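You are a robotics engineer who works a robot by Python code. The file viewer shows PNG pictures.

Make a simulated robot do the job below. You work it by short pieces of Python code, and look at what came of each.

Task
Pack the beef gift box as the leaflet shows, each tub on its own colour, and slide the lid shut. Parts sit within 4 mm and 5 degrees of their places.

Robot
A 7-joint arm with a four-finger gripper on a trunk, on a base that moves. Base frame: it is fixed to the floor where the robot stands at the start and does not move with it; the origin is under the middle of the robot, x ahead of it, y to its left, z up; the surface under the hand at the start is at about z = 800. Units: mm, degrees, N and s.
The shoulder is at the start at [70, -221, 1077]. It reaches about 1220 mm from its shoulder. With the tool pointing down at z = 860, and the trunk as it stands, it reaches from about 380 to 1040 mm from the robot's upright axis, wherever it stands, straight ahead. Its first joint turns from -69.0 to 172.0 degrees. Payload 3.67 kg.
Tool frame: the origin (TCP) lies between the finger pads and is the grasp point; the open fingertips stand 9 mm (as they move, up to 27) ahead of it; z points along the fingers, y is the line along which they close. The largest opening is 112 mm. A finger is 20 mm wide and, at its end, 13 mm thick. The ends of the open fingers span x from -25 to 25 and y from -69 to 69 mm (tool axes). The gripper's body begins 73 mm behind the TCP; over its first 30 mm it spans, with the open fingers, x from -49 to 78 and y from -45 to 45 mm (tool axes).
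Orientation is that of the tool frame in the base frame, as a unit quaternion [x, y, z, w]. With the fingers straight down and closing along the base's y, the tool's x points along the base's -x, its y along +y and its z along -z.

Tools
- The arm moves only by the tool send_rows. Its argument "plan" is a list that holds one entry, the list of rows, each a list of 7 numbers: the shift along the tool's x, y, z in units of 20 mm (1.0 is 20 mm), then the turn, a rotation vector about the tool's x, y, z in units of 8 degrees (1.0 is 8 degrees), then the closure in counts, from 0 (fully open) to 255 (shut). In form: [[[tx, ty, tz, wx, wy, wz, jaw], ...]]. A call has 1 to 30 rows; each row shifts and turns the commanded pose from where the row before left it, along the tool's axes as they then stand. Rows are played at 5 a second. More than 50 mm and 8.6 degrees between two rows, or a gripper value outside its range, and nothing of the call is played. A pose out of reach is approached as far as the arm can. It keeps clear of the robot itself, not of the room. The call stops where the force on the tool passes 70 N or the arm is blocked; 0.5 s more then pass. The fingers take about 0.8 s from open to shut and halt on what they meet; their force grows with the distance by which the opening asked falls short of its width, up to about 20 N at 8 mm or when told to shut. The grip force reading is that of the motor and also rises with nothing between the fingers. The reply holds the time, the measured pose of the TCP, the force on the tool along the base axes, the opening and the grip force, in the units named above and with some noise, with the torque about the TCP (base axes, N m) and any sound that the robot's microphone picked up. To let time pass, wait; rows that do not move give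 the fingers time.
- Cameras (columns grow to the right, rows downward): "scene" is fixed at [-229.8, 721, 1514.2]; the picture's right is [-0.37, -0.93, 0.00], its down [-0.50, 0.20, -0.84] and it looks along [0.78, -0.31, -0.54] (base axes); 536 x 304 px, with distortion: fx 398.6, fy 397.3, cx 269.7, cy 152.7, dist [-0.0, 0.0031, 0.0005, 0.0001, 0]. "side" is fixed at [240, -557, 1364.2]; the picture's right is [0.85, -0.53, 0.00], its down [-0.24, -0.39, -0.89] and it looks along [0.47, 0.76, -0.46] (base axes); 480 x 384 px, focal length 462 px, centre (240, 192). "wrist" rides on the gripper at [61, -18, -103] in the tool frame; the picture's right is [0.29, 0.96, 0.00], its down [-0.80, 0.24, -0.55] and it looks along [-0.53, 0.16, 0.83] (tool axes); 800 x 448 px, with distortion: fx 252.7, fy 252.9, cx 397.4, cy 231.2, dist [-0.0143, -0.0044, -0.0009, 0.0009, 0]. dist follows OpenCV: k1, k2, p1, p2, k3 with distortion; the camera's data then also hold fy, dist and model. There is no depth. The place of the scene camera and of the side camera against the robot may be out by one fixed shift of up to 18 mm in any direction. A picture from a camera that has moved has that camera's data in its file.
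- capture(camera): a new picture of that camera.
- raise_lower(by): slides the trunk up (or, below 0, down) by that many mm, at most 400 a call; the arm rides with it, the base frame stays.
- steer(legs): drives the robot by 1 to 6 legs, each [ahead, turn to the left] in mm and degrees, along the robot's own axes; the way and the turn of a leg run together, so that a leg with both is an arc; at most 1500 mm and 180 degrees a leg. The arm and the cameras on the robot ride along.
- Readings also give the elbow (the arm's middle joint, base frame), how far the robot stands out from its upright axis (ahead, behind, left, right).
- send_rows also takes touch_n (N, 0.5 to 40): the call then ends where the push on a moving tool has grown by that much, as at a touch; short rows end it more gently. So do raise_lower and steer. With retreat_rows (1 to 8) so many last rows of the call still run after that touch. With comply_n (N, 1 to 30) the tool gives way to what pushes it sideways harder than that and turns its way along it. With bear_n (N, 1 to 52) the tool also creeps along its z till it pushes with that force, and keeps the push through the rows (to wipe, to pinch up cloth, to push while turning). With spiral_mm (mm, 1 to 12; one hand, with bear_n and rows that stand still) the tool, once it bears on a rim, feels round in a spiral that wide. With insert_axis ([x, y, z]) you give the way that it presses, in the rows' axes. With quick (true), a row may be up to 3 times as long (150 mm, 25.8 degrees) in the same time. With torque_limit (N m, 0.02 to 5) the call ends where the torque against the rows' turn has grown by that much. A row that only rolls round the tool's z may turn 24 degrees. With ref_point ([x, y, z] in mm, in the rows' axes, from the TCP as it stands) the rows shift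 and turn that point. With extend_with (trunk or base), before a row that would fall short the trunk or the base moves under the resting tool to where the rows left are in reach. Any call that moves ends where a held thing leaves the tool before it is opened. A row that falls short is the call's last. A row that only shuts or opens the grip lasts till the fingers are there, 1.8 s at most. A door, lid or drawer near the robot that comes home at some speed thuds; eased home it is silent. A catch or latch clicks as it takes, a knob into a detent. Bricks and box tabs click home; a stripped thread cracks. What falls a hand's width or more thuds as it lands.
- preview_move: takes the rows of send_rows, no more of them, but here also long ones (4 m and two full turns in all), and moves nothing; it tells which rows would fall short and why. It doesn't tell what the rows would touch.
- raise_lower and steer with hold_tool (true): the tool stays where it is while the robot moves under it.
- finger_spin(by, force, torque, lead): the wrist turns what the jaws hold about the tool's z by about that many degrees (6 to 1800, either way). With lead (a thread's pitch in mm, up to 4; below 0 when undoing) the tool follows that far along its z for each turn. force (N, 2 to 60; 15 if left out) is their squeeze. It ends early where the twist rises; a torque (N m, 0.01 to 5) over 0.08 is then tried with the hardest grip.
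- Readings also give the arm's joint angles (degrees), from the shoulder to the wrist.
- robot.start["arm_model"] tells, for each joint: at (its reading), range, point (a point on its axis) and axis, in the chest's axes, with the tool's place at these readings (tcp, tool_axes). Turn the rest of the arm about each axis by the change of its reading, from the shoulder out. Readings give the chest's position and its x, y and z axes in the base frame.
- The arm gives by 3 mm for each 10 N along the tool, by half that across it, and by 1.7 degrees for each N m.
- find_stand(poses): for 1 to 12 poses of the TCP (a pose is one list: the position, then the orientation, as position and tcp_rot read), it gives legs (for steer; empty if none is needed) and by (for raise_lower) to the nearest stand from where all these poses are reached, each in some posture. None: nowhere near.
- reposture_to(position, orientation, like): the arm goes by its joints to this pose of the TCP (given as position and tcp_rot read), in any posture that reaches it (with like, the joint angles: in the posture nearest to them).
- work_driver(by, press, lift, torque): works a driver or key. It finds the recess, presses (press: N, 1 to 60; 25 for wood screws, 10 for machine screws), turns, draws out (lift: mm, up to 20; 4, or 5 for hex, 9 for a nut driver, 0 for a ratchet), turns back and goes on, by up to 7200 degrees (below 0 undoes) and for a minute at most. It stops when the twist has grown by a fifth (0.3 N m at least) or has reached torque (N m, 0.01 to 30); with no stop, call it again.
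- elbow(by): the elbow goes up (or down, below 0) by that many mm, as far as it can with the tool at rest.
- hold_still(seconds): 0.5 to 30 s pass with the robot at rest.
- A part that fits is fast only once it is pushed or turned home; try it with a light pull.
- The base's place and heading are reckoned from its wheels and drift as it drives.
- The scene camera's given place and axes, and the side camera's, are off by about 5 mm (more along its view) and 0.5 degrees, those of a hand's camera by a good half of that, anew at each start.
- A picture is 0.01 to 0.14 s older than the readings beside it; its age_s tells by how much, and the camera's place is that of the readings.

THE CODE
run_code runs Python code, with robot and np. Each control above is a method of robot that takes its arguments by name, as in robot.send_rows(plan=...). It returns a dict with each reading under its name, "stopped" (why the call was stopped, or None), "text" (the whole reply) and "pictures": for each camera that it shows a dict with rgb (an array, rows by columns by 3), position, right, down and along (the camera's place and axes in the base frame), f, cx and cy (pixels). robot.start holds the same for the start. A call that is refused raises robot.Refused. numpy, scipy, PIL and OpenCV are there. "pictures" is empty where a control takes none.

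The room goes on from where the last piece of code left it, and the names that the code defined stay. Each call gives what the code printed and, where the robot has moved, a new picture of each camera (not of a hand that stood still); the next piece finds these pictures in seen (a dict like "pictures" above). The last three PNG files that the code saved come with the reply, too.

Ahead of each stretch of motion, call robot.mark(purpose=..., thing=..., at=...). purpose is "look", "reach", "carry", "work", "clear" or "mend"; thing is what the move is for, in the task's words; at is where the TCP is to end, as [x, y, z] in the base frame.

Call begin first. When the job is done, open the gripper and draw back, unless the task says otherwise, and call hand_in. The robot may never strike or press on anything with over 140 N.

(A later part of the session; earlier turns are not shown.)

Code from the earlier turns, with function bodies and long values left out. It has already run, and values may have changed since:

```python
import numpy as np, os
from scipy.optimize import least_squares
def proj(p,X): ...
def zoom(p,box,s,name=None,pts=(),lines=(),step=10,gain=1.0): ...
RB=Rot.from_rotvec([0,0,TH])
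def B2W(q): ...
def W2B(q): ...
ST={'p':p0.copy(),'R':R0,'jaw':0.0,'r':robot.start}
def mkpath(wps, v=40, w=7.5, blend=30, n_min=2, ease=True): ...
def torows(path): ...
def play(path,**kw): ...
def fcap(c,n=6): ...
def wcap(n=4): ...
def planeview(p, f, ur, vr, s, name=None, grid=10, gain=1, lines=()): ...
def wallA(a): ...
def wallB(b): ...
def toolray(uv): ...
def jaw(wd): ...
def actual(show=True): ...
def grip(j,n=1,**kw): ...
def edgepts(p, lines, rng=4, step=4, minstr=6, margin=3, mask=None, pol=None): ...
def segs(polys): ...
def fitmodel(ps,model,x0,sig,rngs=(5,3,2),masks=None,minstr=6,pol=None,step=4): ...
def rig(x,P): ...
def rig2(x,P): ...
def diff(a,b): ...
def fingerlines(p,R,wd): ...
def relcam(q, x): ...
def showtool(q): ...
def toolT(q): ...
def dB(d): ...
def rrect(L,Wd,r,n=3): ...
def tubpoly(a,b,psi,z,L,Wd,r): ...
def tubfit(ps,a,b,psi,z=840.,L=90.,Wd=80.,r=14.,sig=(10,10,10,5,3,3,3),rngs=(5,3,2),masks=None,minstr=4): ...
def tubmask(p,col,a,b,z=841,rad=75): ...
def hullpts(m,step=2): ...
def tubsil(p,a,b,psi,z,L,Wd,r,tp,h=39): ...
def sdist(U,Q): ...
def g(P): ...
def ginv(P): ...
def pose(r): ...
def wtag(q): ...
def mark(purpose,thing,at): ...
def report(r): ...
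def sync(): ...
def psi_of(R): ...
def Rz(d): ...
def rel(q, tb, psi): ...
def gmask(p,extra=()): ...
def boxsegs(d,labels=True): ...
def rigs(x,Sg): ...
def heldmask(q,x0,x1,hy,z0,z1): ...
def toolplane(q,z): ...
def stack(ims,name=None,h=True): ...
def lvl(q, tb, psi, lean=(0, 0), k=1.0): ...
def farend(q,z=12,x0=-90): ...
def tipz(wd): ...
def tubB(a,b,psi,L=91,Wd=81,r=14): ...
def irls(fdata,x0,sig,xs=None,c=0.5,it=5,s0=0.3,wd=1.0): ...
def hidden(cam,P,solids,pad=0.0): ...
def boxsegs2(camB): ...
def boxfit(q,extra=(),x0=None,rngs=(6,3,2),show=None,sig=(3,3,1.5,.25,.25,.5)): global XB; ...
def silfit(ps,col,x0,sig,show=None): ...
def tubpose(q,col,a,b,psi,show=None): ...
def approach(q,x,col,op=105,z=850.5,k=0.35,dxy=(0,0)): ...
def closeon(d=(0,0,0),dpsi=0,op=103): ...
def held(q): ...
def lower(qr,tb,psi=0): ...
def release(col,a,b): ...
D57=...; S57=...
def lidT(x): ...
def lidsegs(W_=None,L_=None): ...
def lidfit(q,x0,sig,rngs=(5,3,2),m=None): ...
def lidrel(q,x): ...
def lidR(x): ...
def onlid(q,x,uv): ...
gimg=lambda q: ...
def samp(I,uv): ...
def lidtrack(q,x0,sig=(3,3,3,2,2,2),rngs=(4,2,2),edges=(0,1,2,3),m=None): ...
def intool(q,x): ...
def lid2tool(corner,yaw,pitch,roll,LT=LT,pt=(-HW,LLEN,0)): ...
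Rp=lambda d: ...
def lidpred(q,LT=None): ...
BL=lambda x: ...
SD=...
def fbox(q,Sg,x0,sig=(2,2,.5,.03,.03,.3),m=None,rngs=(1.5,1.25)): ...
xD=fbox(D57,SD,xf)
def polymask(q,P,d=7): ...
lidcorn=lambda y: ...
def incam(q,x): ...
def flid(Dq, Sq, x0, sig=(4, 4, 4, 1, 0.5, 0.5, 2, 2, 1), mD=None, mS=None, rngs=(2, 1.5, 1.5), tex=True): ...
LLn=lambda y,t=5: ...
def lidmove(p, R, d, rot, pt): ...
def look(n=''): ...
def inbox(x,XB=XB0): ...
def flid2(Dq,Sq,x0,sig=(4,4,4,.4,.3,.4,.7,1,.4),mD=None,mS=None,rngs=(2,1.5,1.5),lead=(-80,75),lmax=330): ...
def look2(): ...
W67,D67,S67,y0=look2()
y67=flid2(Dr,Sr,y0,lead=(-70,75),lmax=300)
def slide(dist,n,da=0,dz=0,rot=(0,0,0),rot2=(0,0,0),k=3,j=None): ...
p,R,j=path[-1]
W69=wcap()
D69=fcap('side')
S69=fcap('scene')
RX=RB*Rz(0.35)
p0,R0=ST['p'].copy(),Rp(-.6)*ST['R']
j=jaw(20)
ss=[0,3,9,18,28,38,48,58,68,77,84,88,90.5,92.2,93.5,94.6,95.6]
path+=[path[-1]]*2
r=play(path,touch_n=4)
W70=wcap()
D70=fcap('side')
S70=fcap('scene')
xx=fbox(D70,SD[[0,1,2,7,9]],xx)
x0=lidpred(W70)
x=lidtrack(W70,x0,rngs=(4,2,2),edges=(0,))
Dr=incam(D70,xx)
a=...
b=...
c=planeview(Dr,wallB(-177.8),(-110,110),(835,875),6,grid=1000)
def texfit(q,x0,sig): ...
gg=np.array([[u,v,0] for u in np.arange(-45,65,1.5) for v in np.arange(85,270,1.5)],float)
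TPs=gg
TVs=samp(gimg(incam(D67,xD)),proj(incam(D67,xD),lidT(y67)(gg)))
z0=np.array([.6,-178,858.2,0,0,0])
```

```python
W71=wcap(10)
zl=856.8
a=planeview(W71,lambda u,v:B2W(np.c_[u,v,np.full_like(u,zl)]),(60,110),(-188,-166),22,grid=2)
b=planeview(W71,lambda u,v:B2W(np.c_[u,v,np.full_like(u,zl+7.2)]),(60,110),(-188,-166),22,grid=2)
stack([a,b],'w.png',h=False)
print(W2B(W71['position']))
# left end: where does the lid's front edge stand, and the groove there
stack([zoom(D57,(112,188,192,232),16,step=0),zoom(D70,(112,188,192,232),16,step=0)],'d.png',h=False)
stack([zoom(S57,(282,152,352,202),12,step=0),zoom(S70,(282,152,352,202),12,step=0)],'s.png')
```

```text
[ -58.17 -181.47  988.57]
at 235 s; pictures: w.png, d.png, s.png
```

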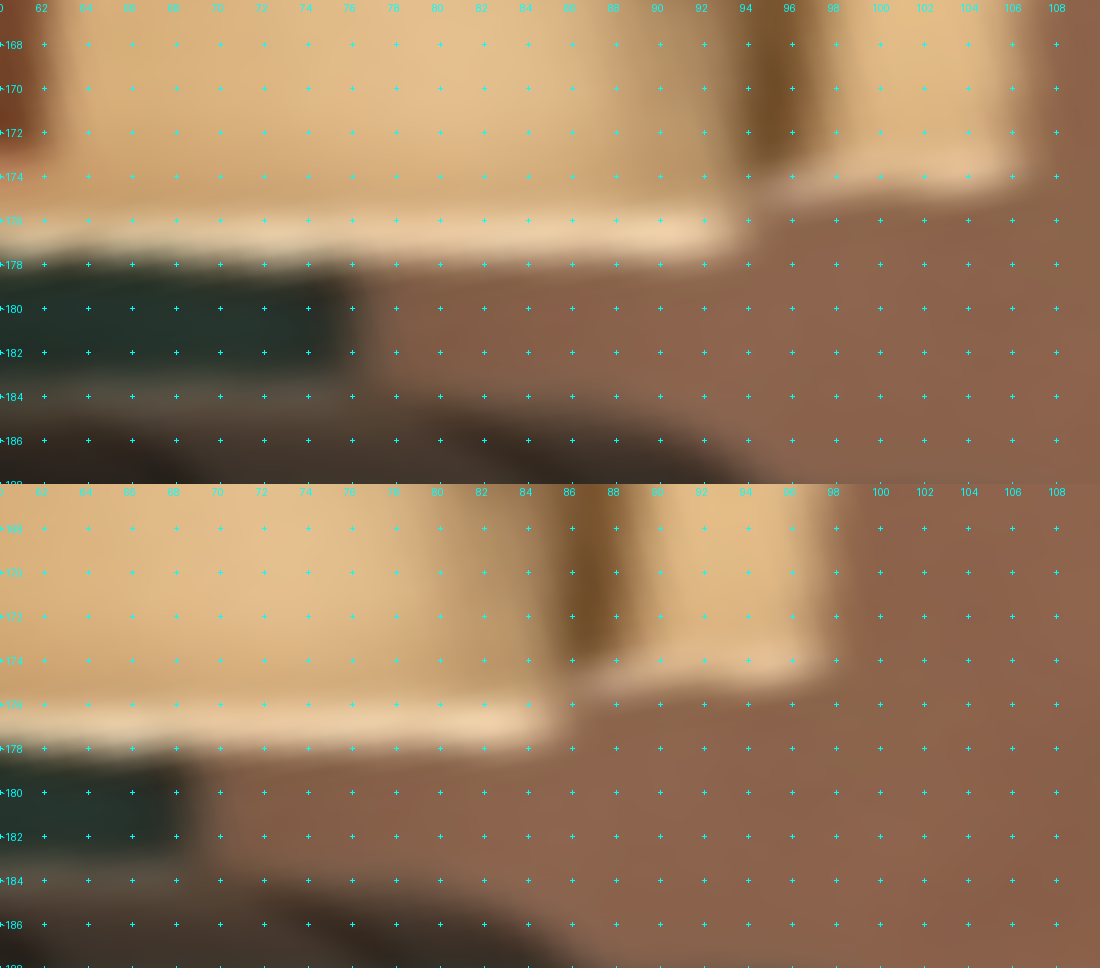

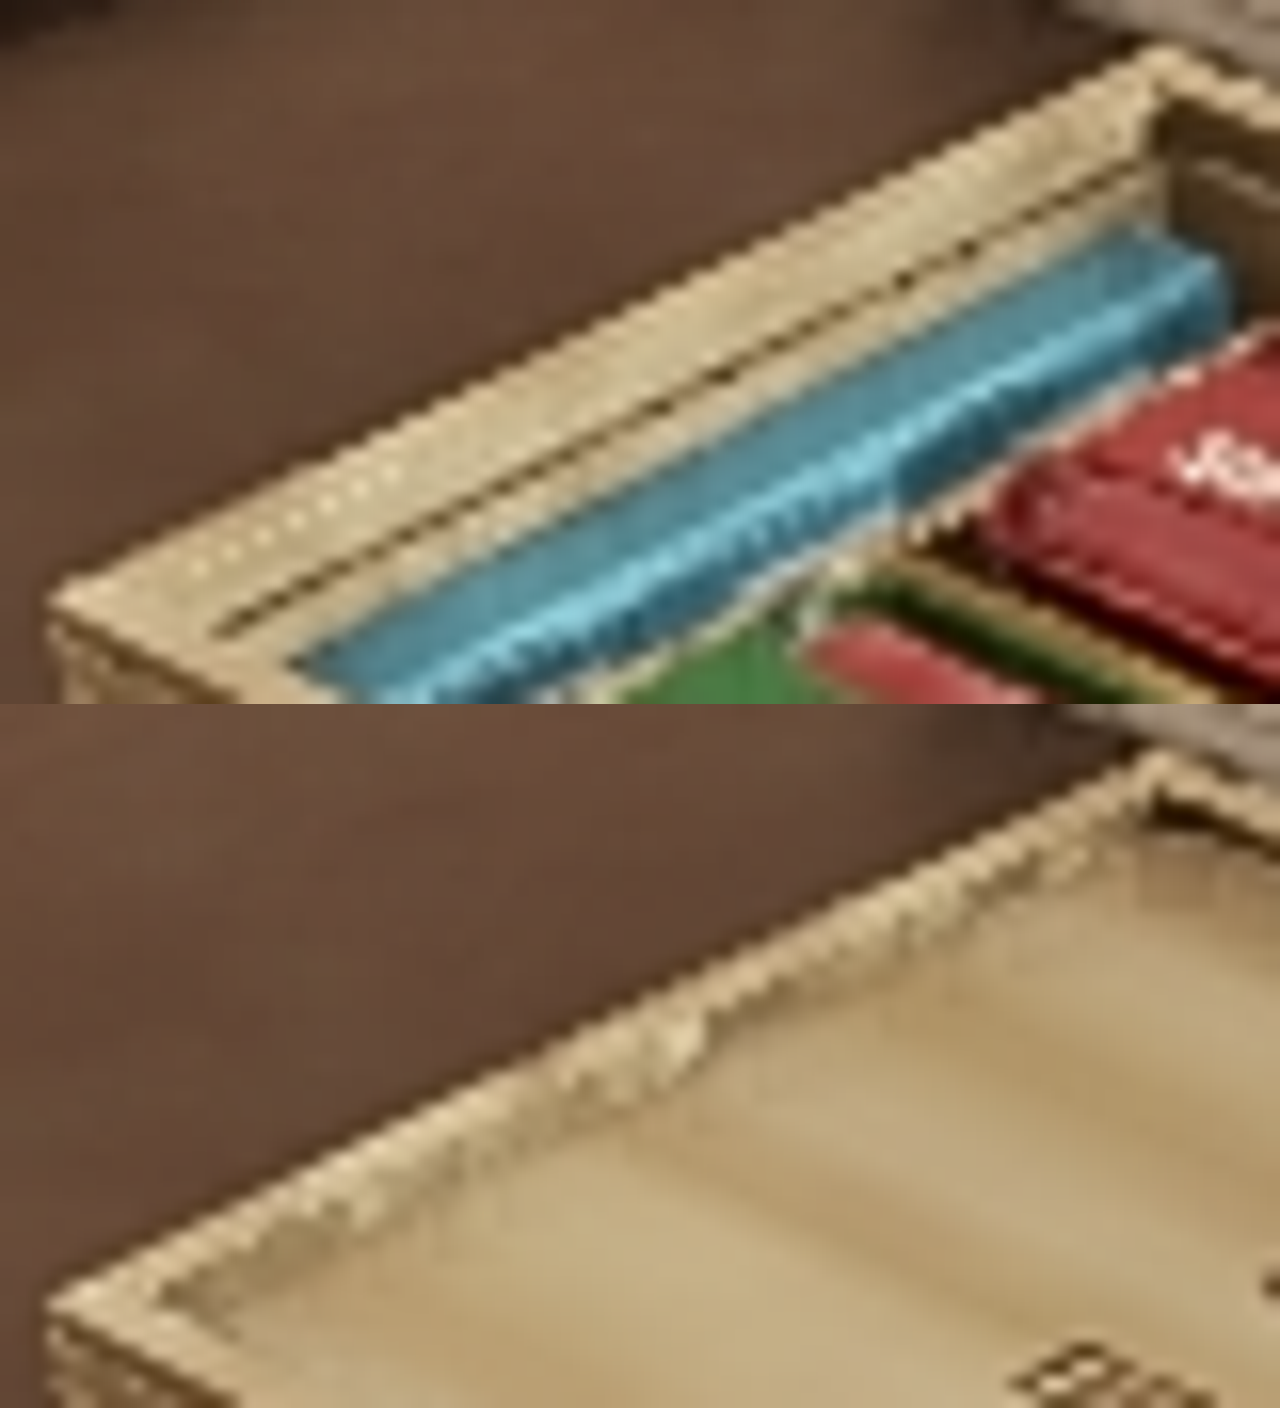

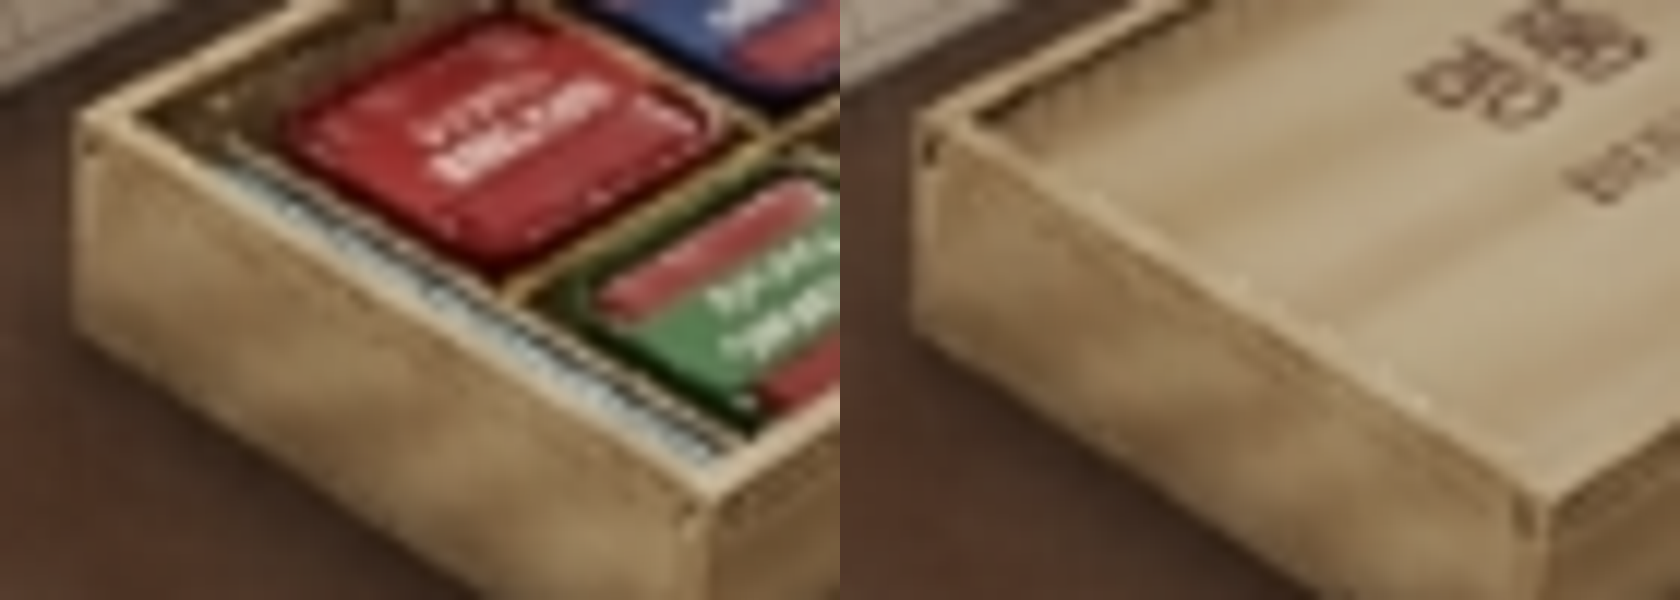

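```python
p0,R0=ST['p'].copy(),ST['R']; j=ST['jaw']
ss=[1.2,2.2,3.0,3.7,4.4,5.1,5.8,6.5]
path=[(p0+RX.apply([0,s,0]),R0,j) for s in ss]; path+=[path[-1]]*2
mark('work','lid',path[-1][0])
r=play(path,touch_n=8); print(r['text'])
W72=wcap(10); D72=fcap('side'); actual()
xx2=fbox(D72,SD[[0,1,2,7,9]],xx); print(texfit(incam(D72,xx2),z0,np.array([2,4,.01,.01,.01,.3])))
a=planeview(W71,lambda u,v:B2W(np.c_[u,v,np.full_like(u,zl)]),(60,110),(-186,-164),22,grid=2)
b=planeview(W72,lambda u,v:B2W(np.c_[u,v,np.full_like(u,zl)]),(60,110),(-186,-164),22,grid=2)
stack([a,b],'w.png',h=False)
```

```text
t 236.8 B [  -0.94 -163.34  886.8 ] err [-1.63 -2.13 -3.2 ] rot [0. 0. 0.] F [-0.04 -0.95 -0.5 ] T [-0.01  0.07  0.02] w 20.2 ff 0.9 stop None meanF [-0.02 -1.1   0.45]
    joint angles: [148.2, 4.8, -50.6, 131.5, 43.7, -31.7, -49.5]
time_s: 236.8
position: [654.3, -15.0, 886.8]
tcp_rot: [-0.183, 0.983, 0.001, -0.001]
force: [0.3, -0.9, -0.5]
mean force: [0.37, -1.04, 0.45]
wrist_torque: [-0.03, 0.06, 0.02]
width: 20.2
finger_force: 0.9
joint angles: [148.2, 4.8, -50.6, 131.5, 43.7, -31.7, -49.5]
elbow: [401.4, 91.6, 1503.5]
joints allow a turn about the tool's z of: [250.0, -190.0]
trunk travel left (down, up): [-526.0, 314.0]
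robot x, y, heading: [-33.5, -61.7, 58.4]
stands out: [470.0, 280.0, 300.0, 623.0]
chest position: [-36.9, -59.9, 1077.3]
chest axes: [[0.5272, 0.8497, -0.0001], [-0.8497, 0.5272, 0.0005], [0.0004, -0.0002, 1.0]]
ACT B [   1.19 -163.79  887.75] psi 0.40 z lean(a,b) deg [-0.06  0.05] vs cmd [ 0.5  -2.58 -2.25] [-0.08 -0.03 -0.07]
fbox [-4.77  1.04  0.11 -0.   -0.    0.29] [(np.int64(0), 77, 0.0), (np.int64(1), 37, 0.02), (np.int64(2), 64, -0.05), (np.int64(3), 9, -0.01), (np.int64(4), 11, 0.06)]
[   0.6  -178.61  858.2    -0.     -0.     -0.01]
at 237 s; pictures: scene, wrist, side, w.png
```

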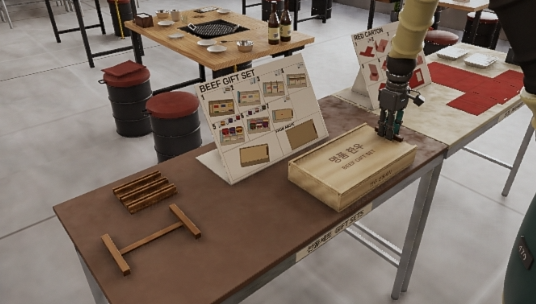

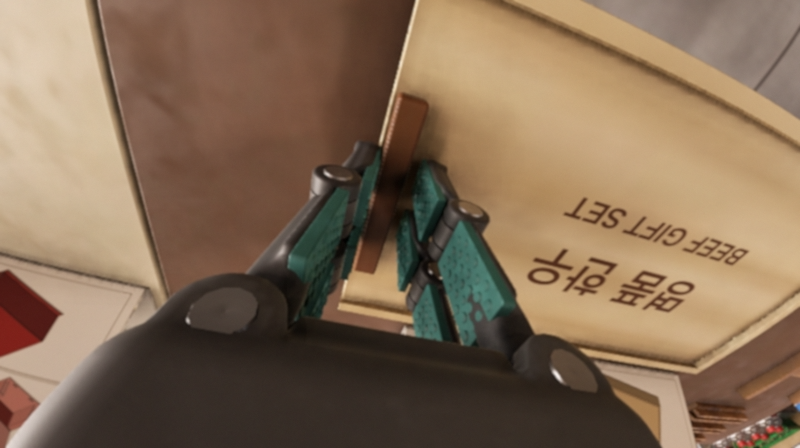

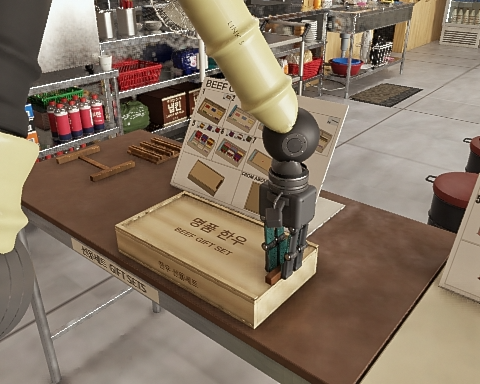

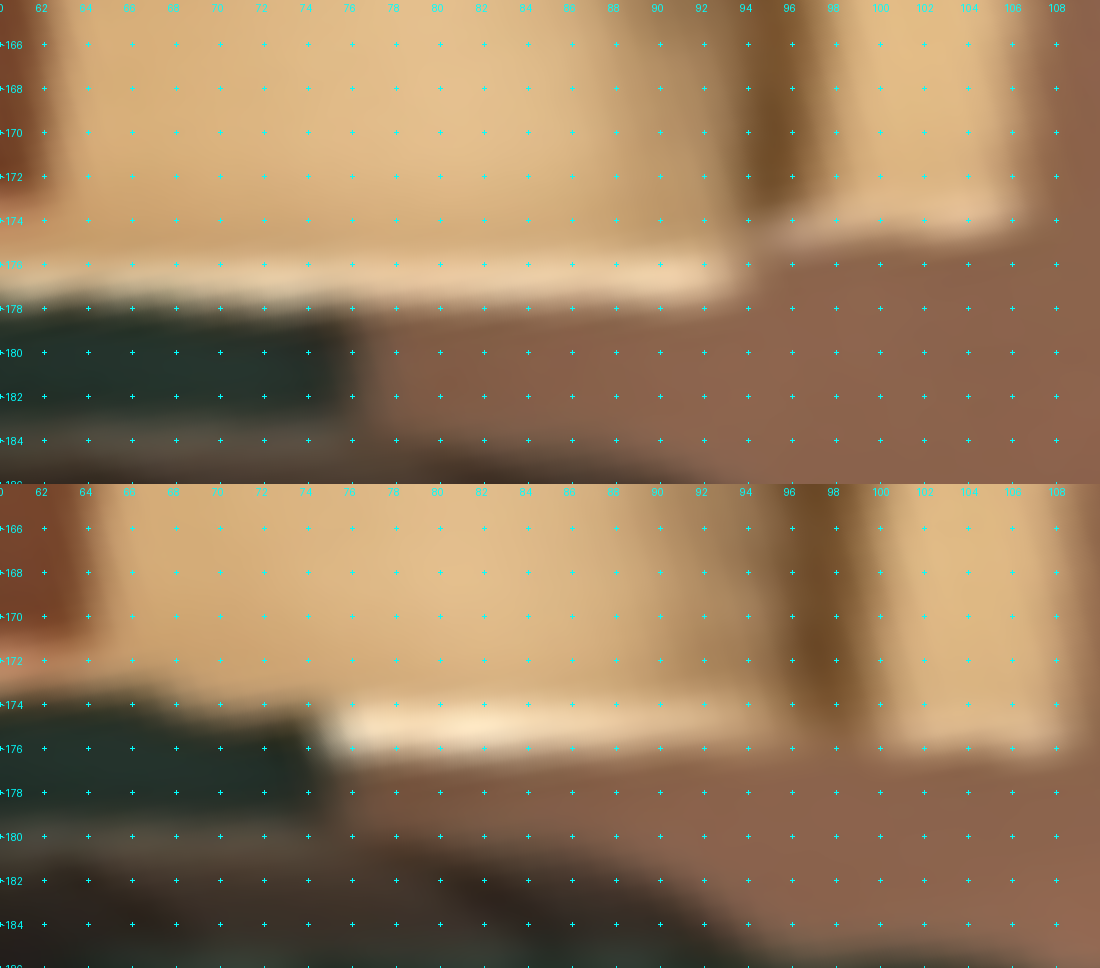

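```python
wps=[(dB([0,-2.5,3]),ST['R'],jaw(36)),(dB([0,-6,40]),ST['R'],jaw(80)),(dB([0,-70,170]),ST['R'],0)]
path=[(dB([0,-1.5,0.5]),ST['R'],jaw(30))]+mkpath(wps,v=30,blend=12)
print(robot.preview_move(plan=[torows(path)])['text']); 
for p,R,j in path: print(W2B(p).round(1),round(j))
mark('clear','lid',path[-1][0])
r=play(path+[path[-1]])
W73=wcap(); D73=fcap('side'); S73=fcap('scene')
xx3=fbox(D73,SD[[0,1,2,7,9]],xx2); print(texfit(incam(D73,xx3),z0,np.array([2,4,.01,.01,.01,.3])))
zoom(D73,(0,60,480,384),3,'d.png',step=0); zoom(S73,(0,0,536,304),2.8,'s.png',step=0); zoom(W73,(0,0,800,448),2,'w.png',step=0)
```

```text
every row is in reach
[   0.7 -162.7  890.5] 187
[   0.7 -164.5  902.4] 148
[   0.7 -167.6  927.1] 80
[   0.7 -179.1  954.1] 59
[   0.7 -192.1  980.5] 45
[   0.7 -205.1 1007. ] 30
[   0.7 -218.2 1033.5] 15
[   0.7 -227.3 1052.1] 4
[   0.7 -231.2 1060. ] 0
t 239.0 B [   3.27 -231.38 1057.9 ] err [ 2.58 -0.17 -2.1 ] rot [-0.34  0.06  0.  ] F [0.42 0.27 0.5 ] T [ 0.01 -0.04 -0.01] w 110.0 ff 0.0 stop None meanF 
    joint angles: [155.3, -3.5, -66.2, 123.9, 30.0, -52.9, -46.2]
fbox [-4.76  1.06  0.11 -0.   -0.    0.29] [(np.int64(0), 77, 0.01), (np.int64(1), 37, 0.03), (np.int64(2), 71, -0.02), (np.int64(3), 9, -0.01), (np.int64(4), 11, 0.11)]
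[   0.6  -178.96  858.21    0.     -0.     -0.01]
at 239 s; pictures: scene, wrist, side, d.png, s.png, w.png
```

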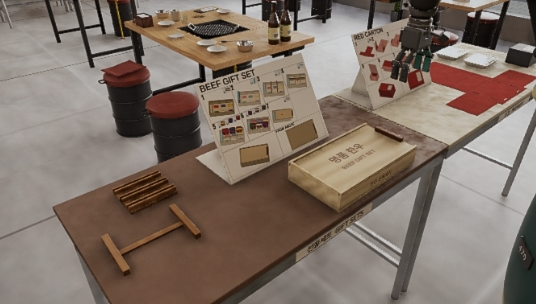

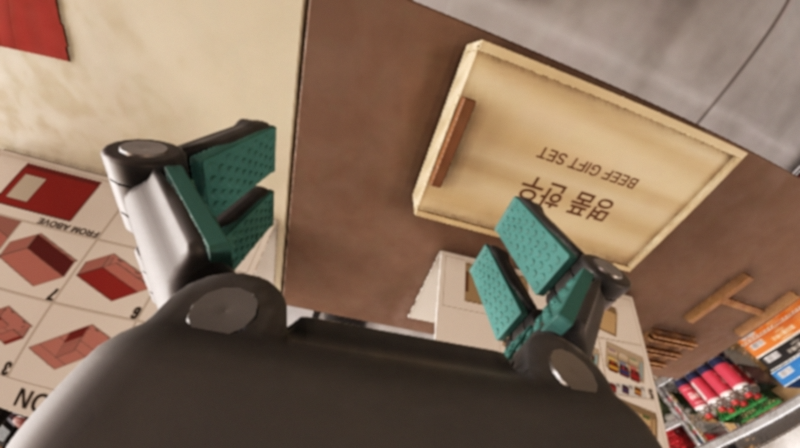

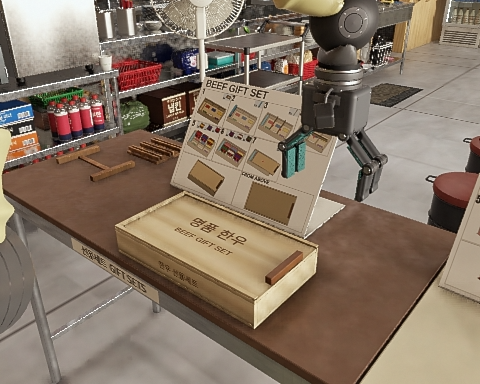

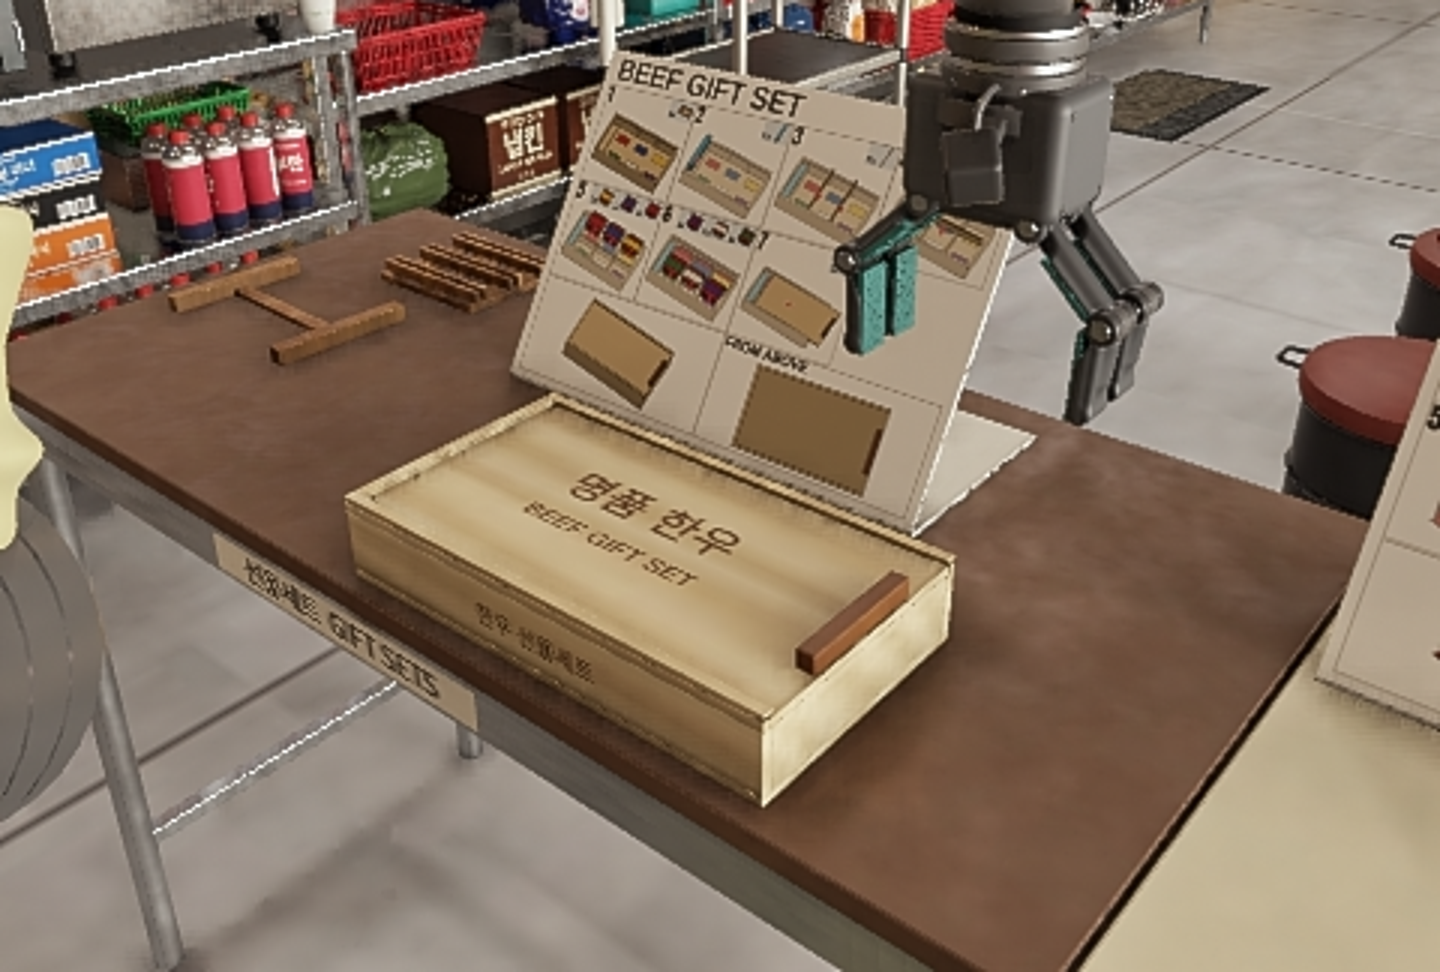

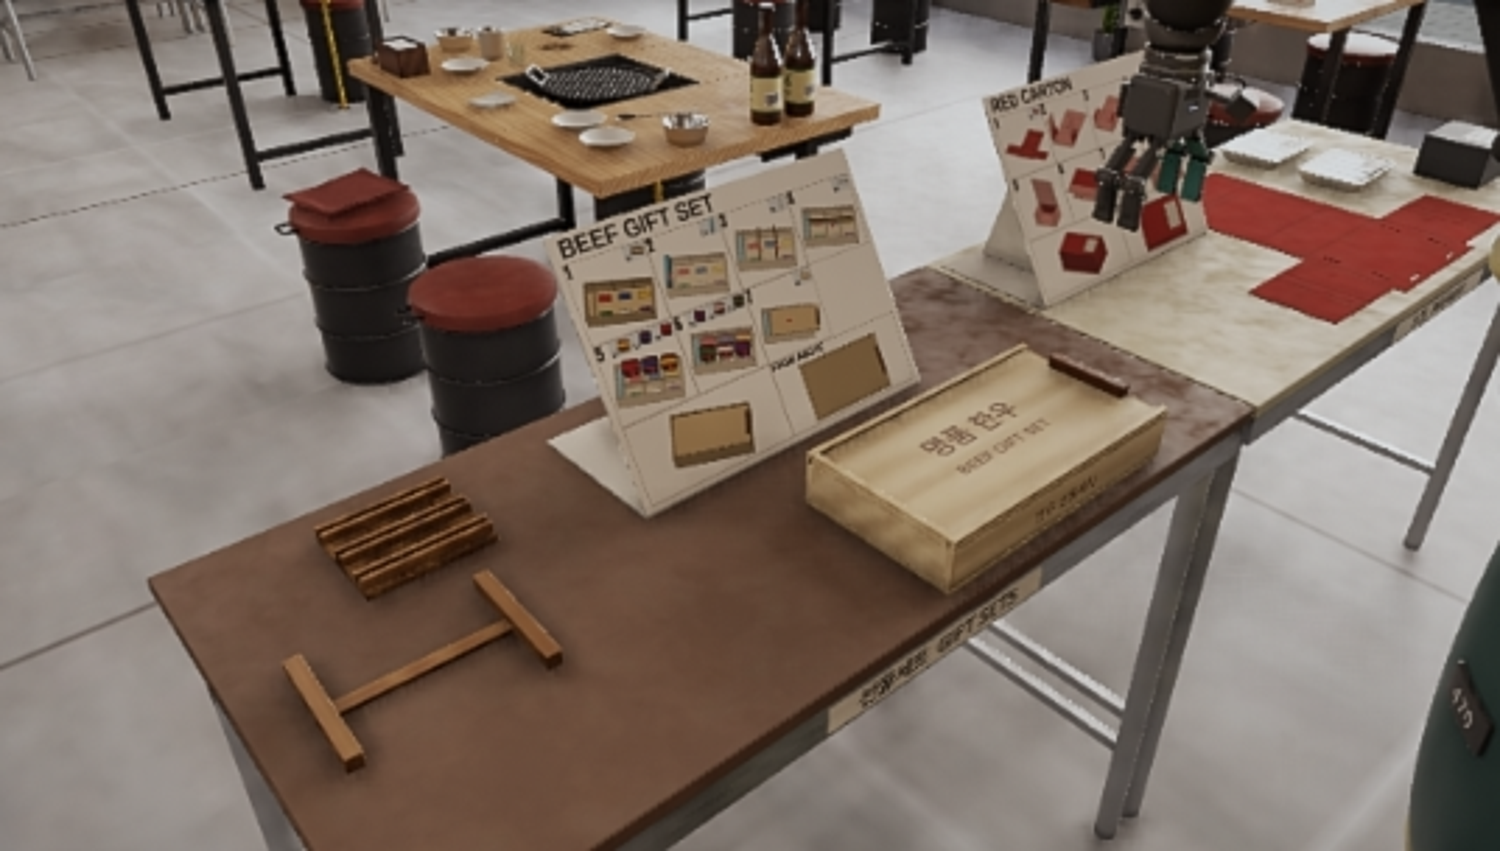

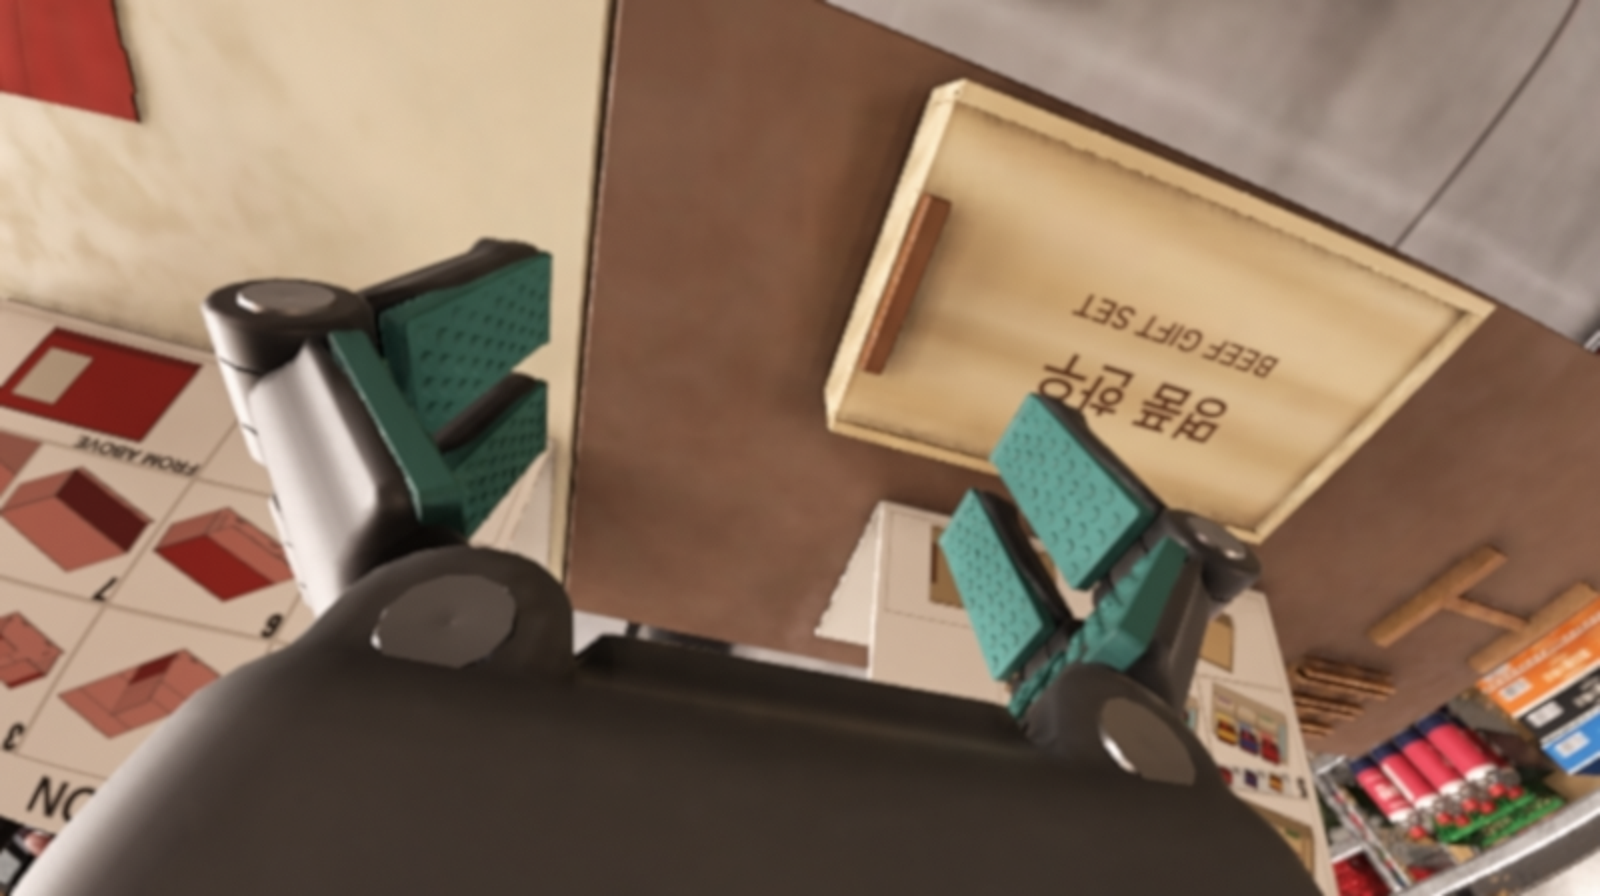

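Request:
hand_in()

```text
Handed in.
```

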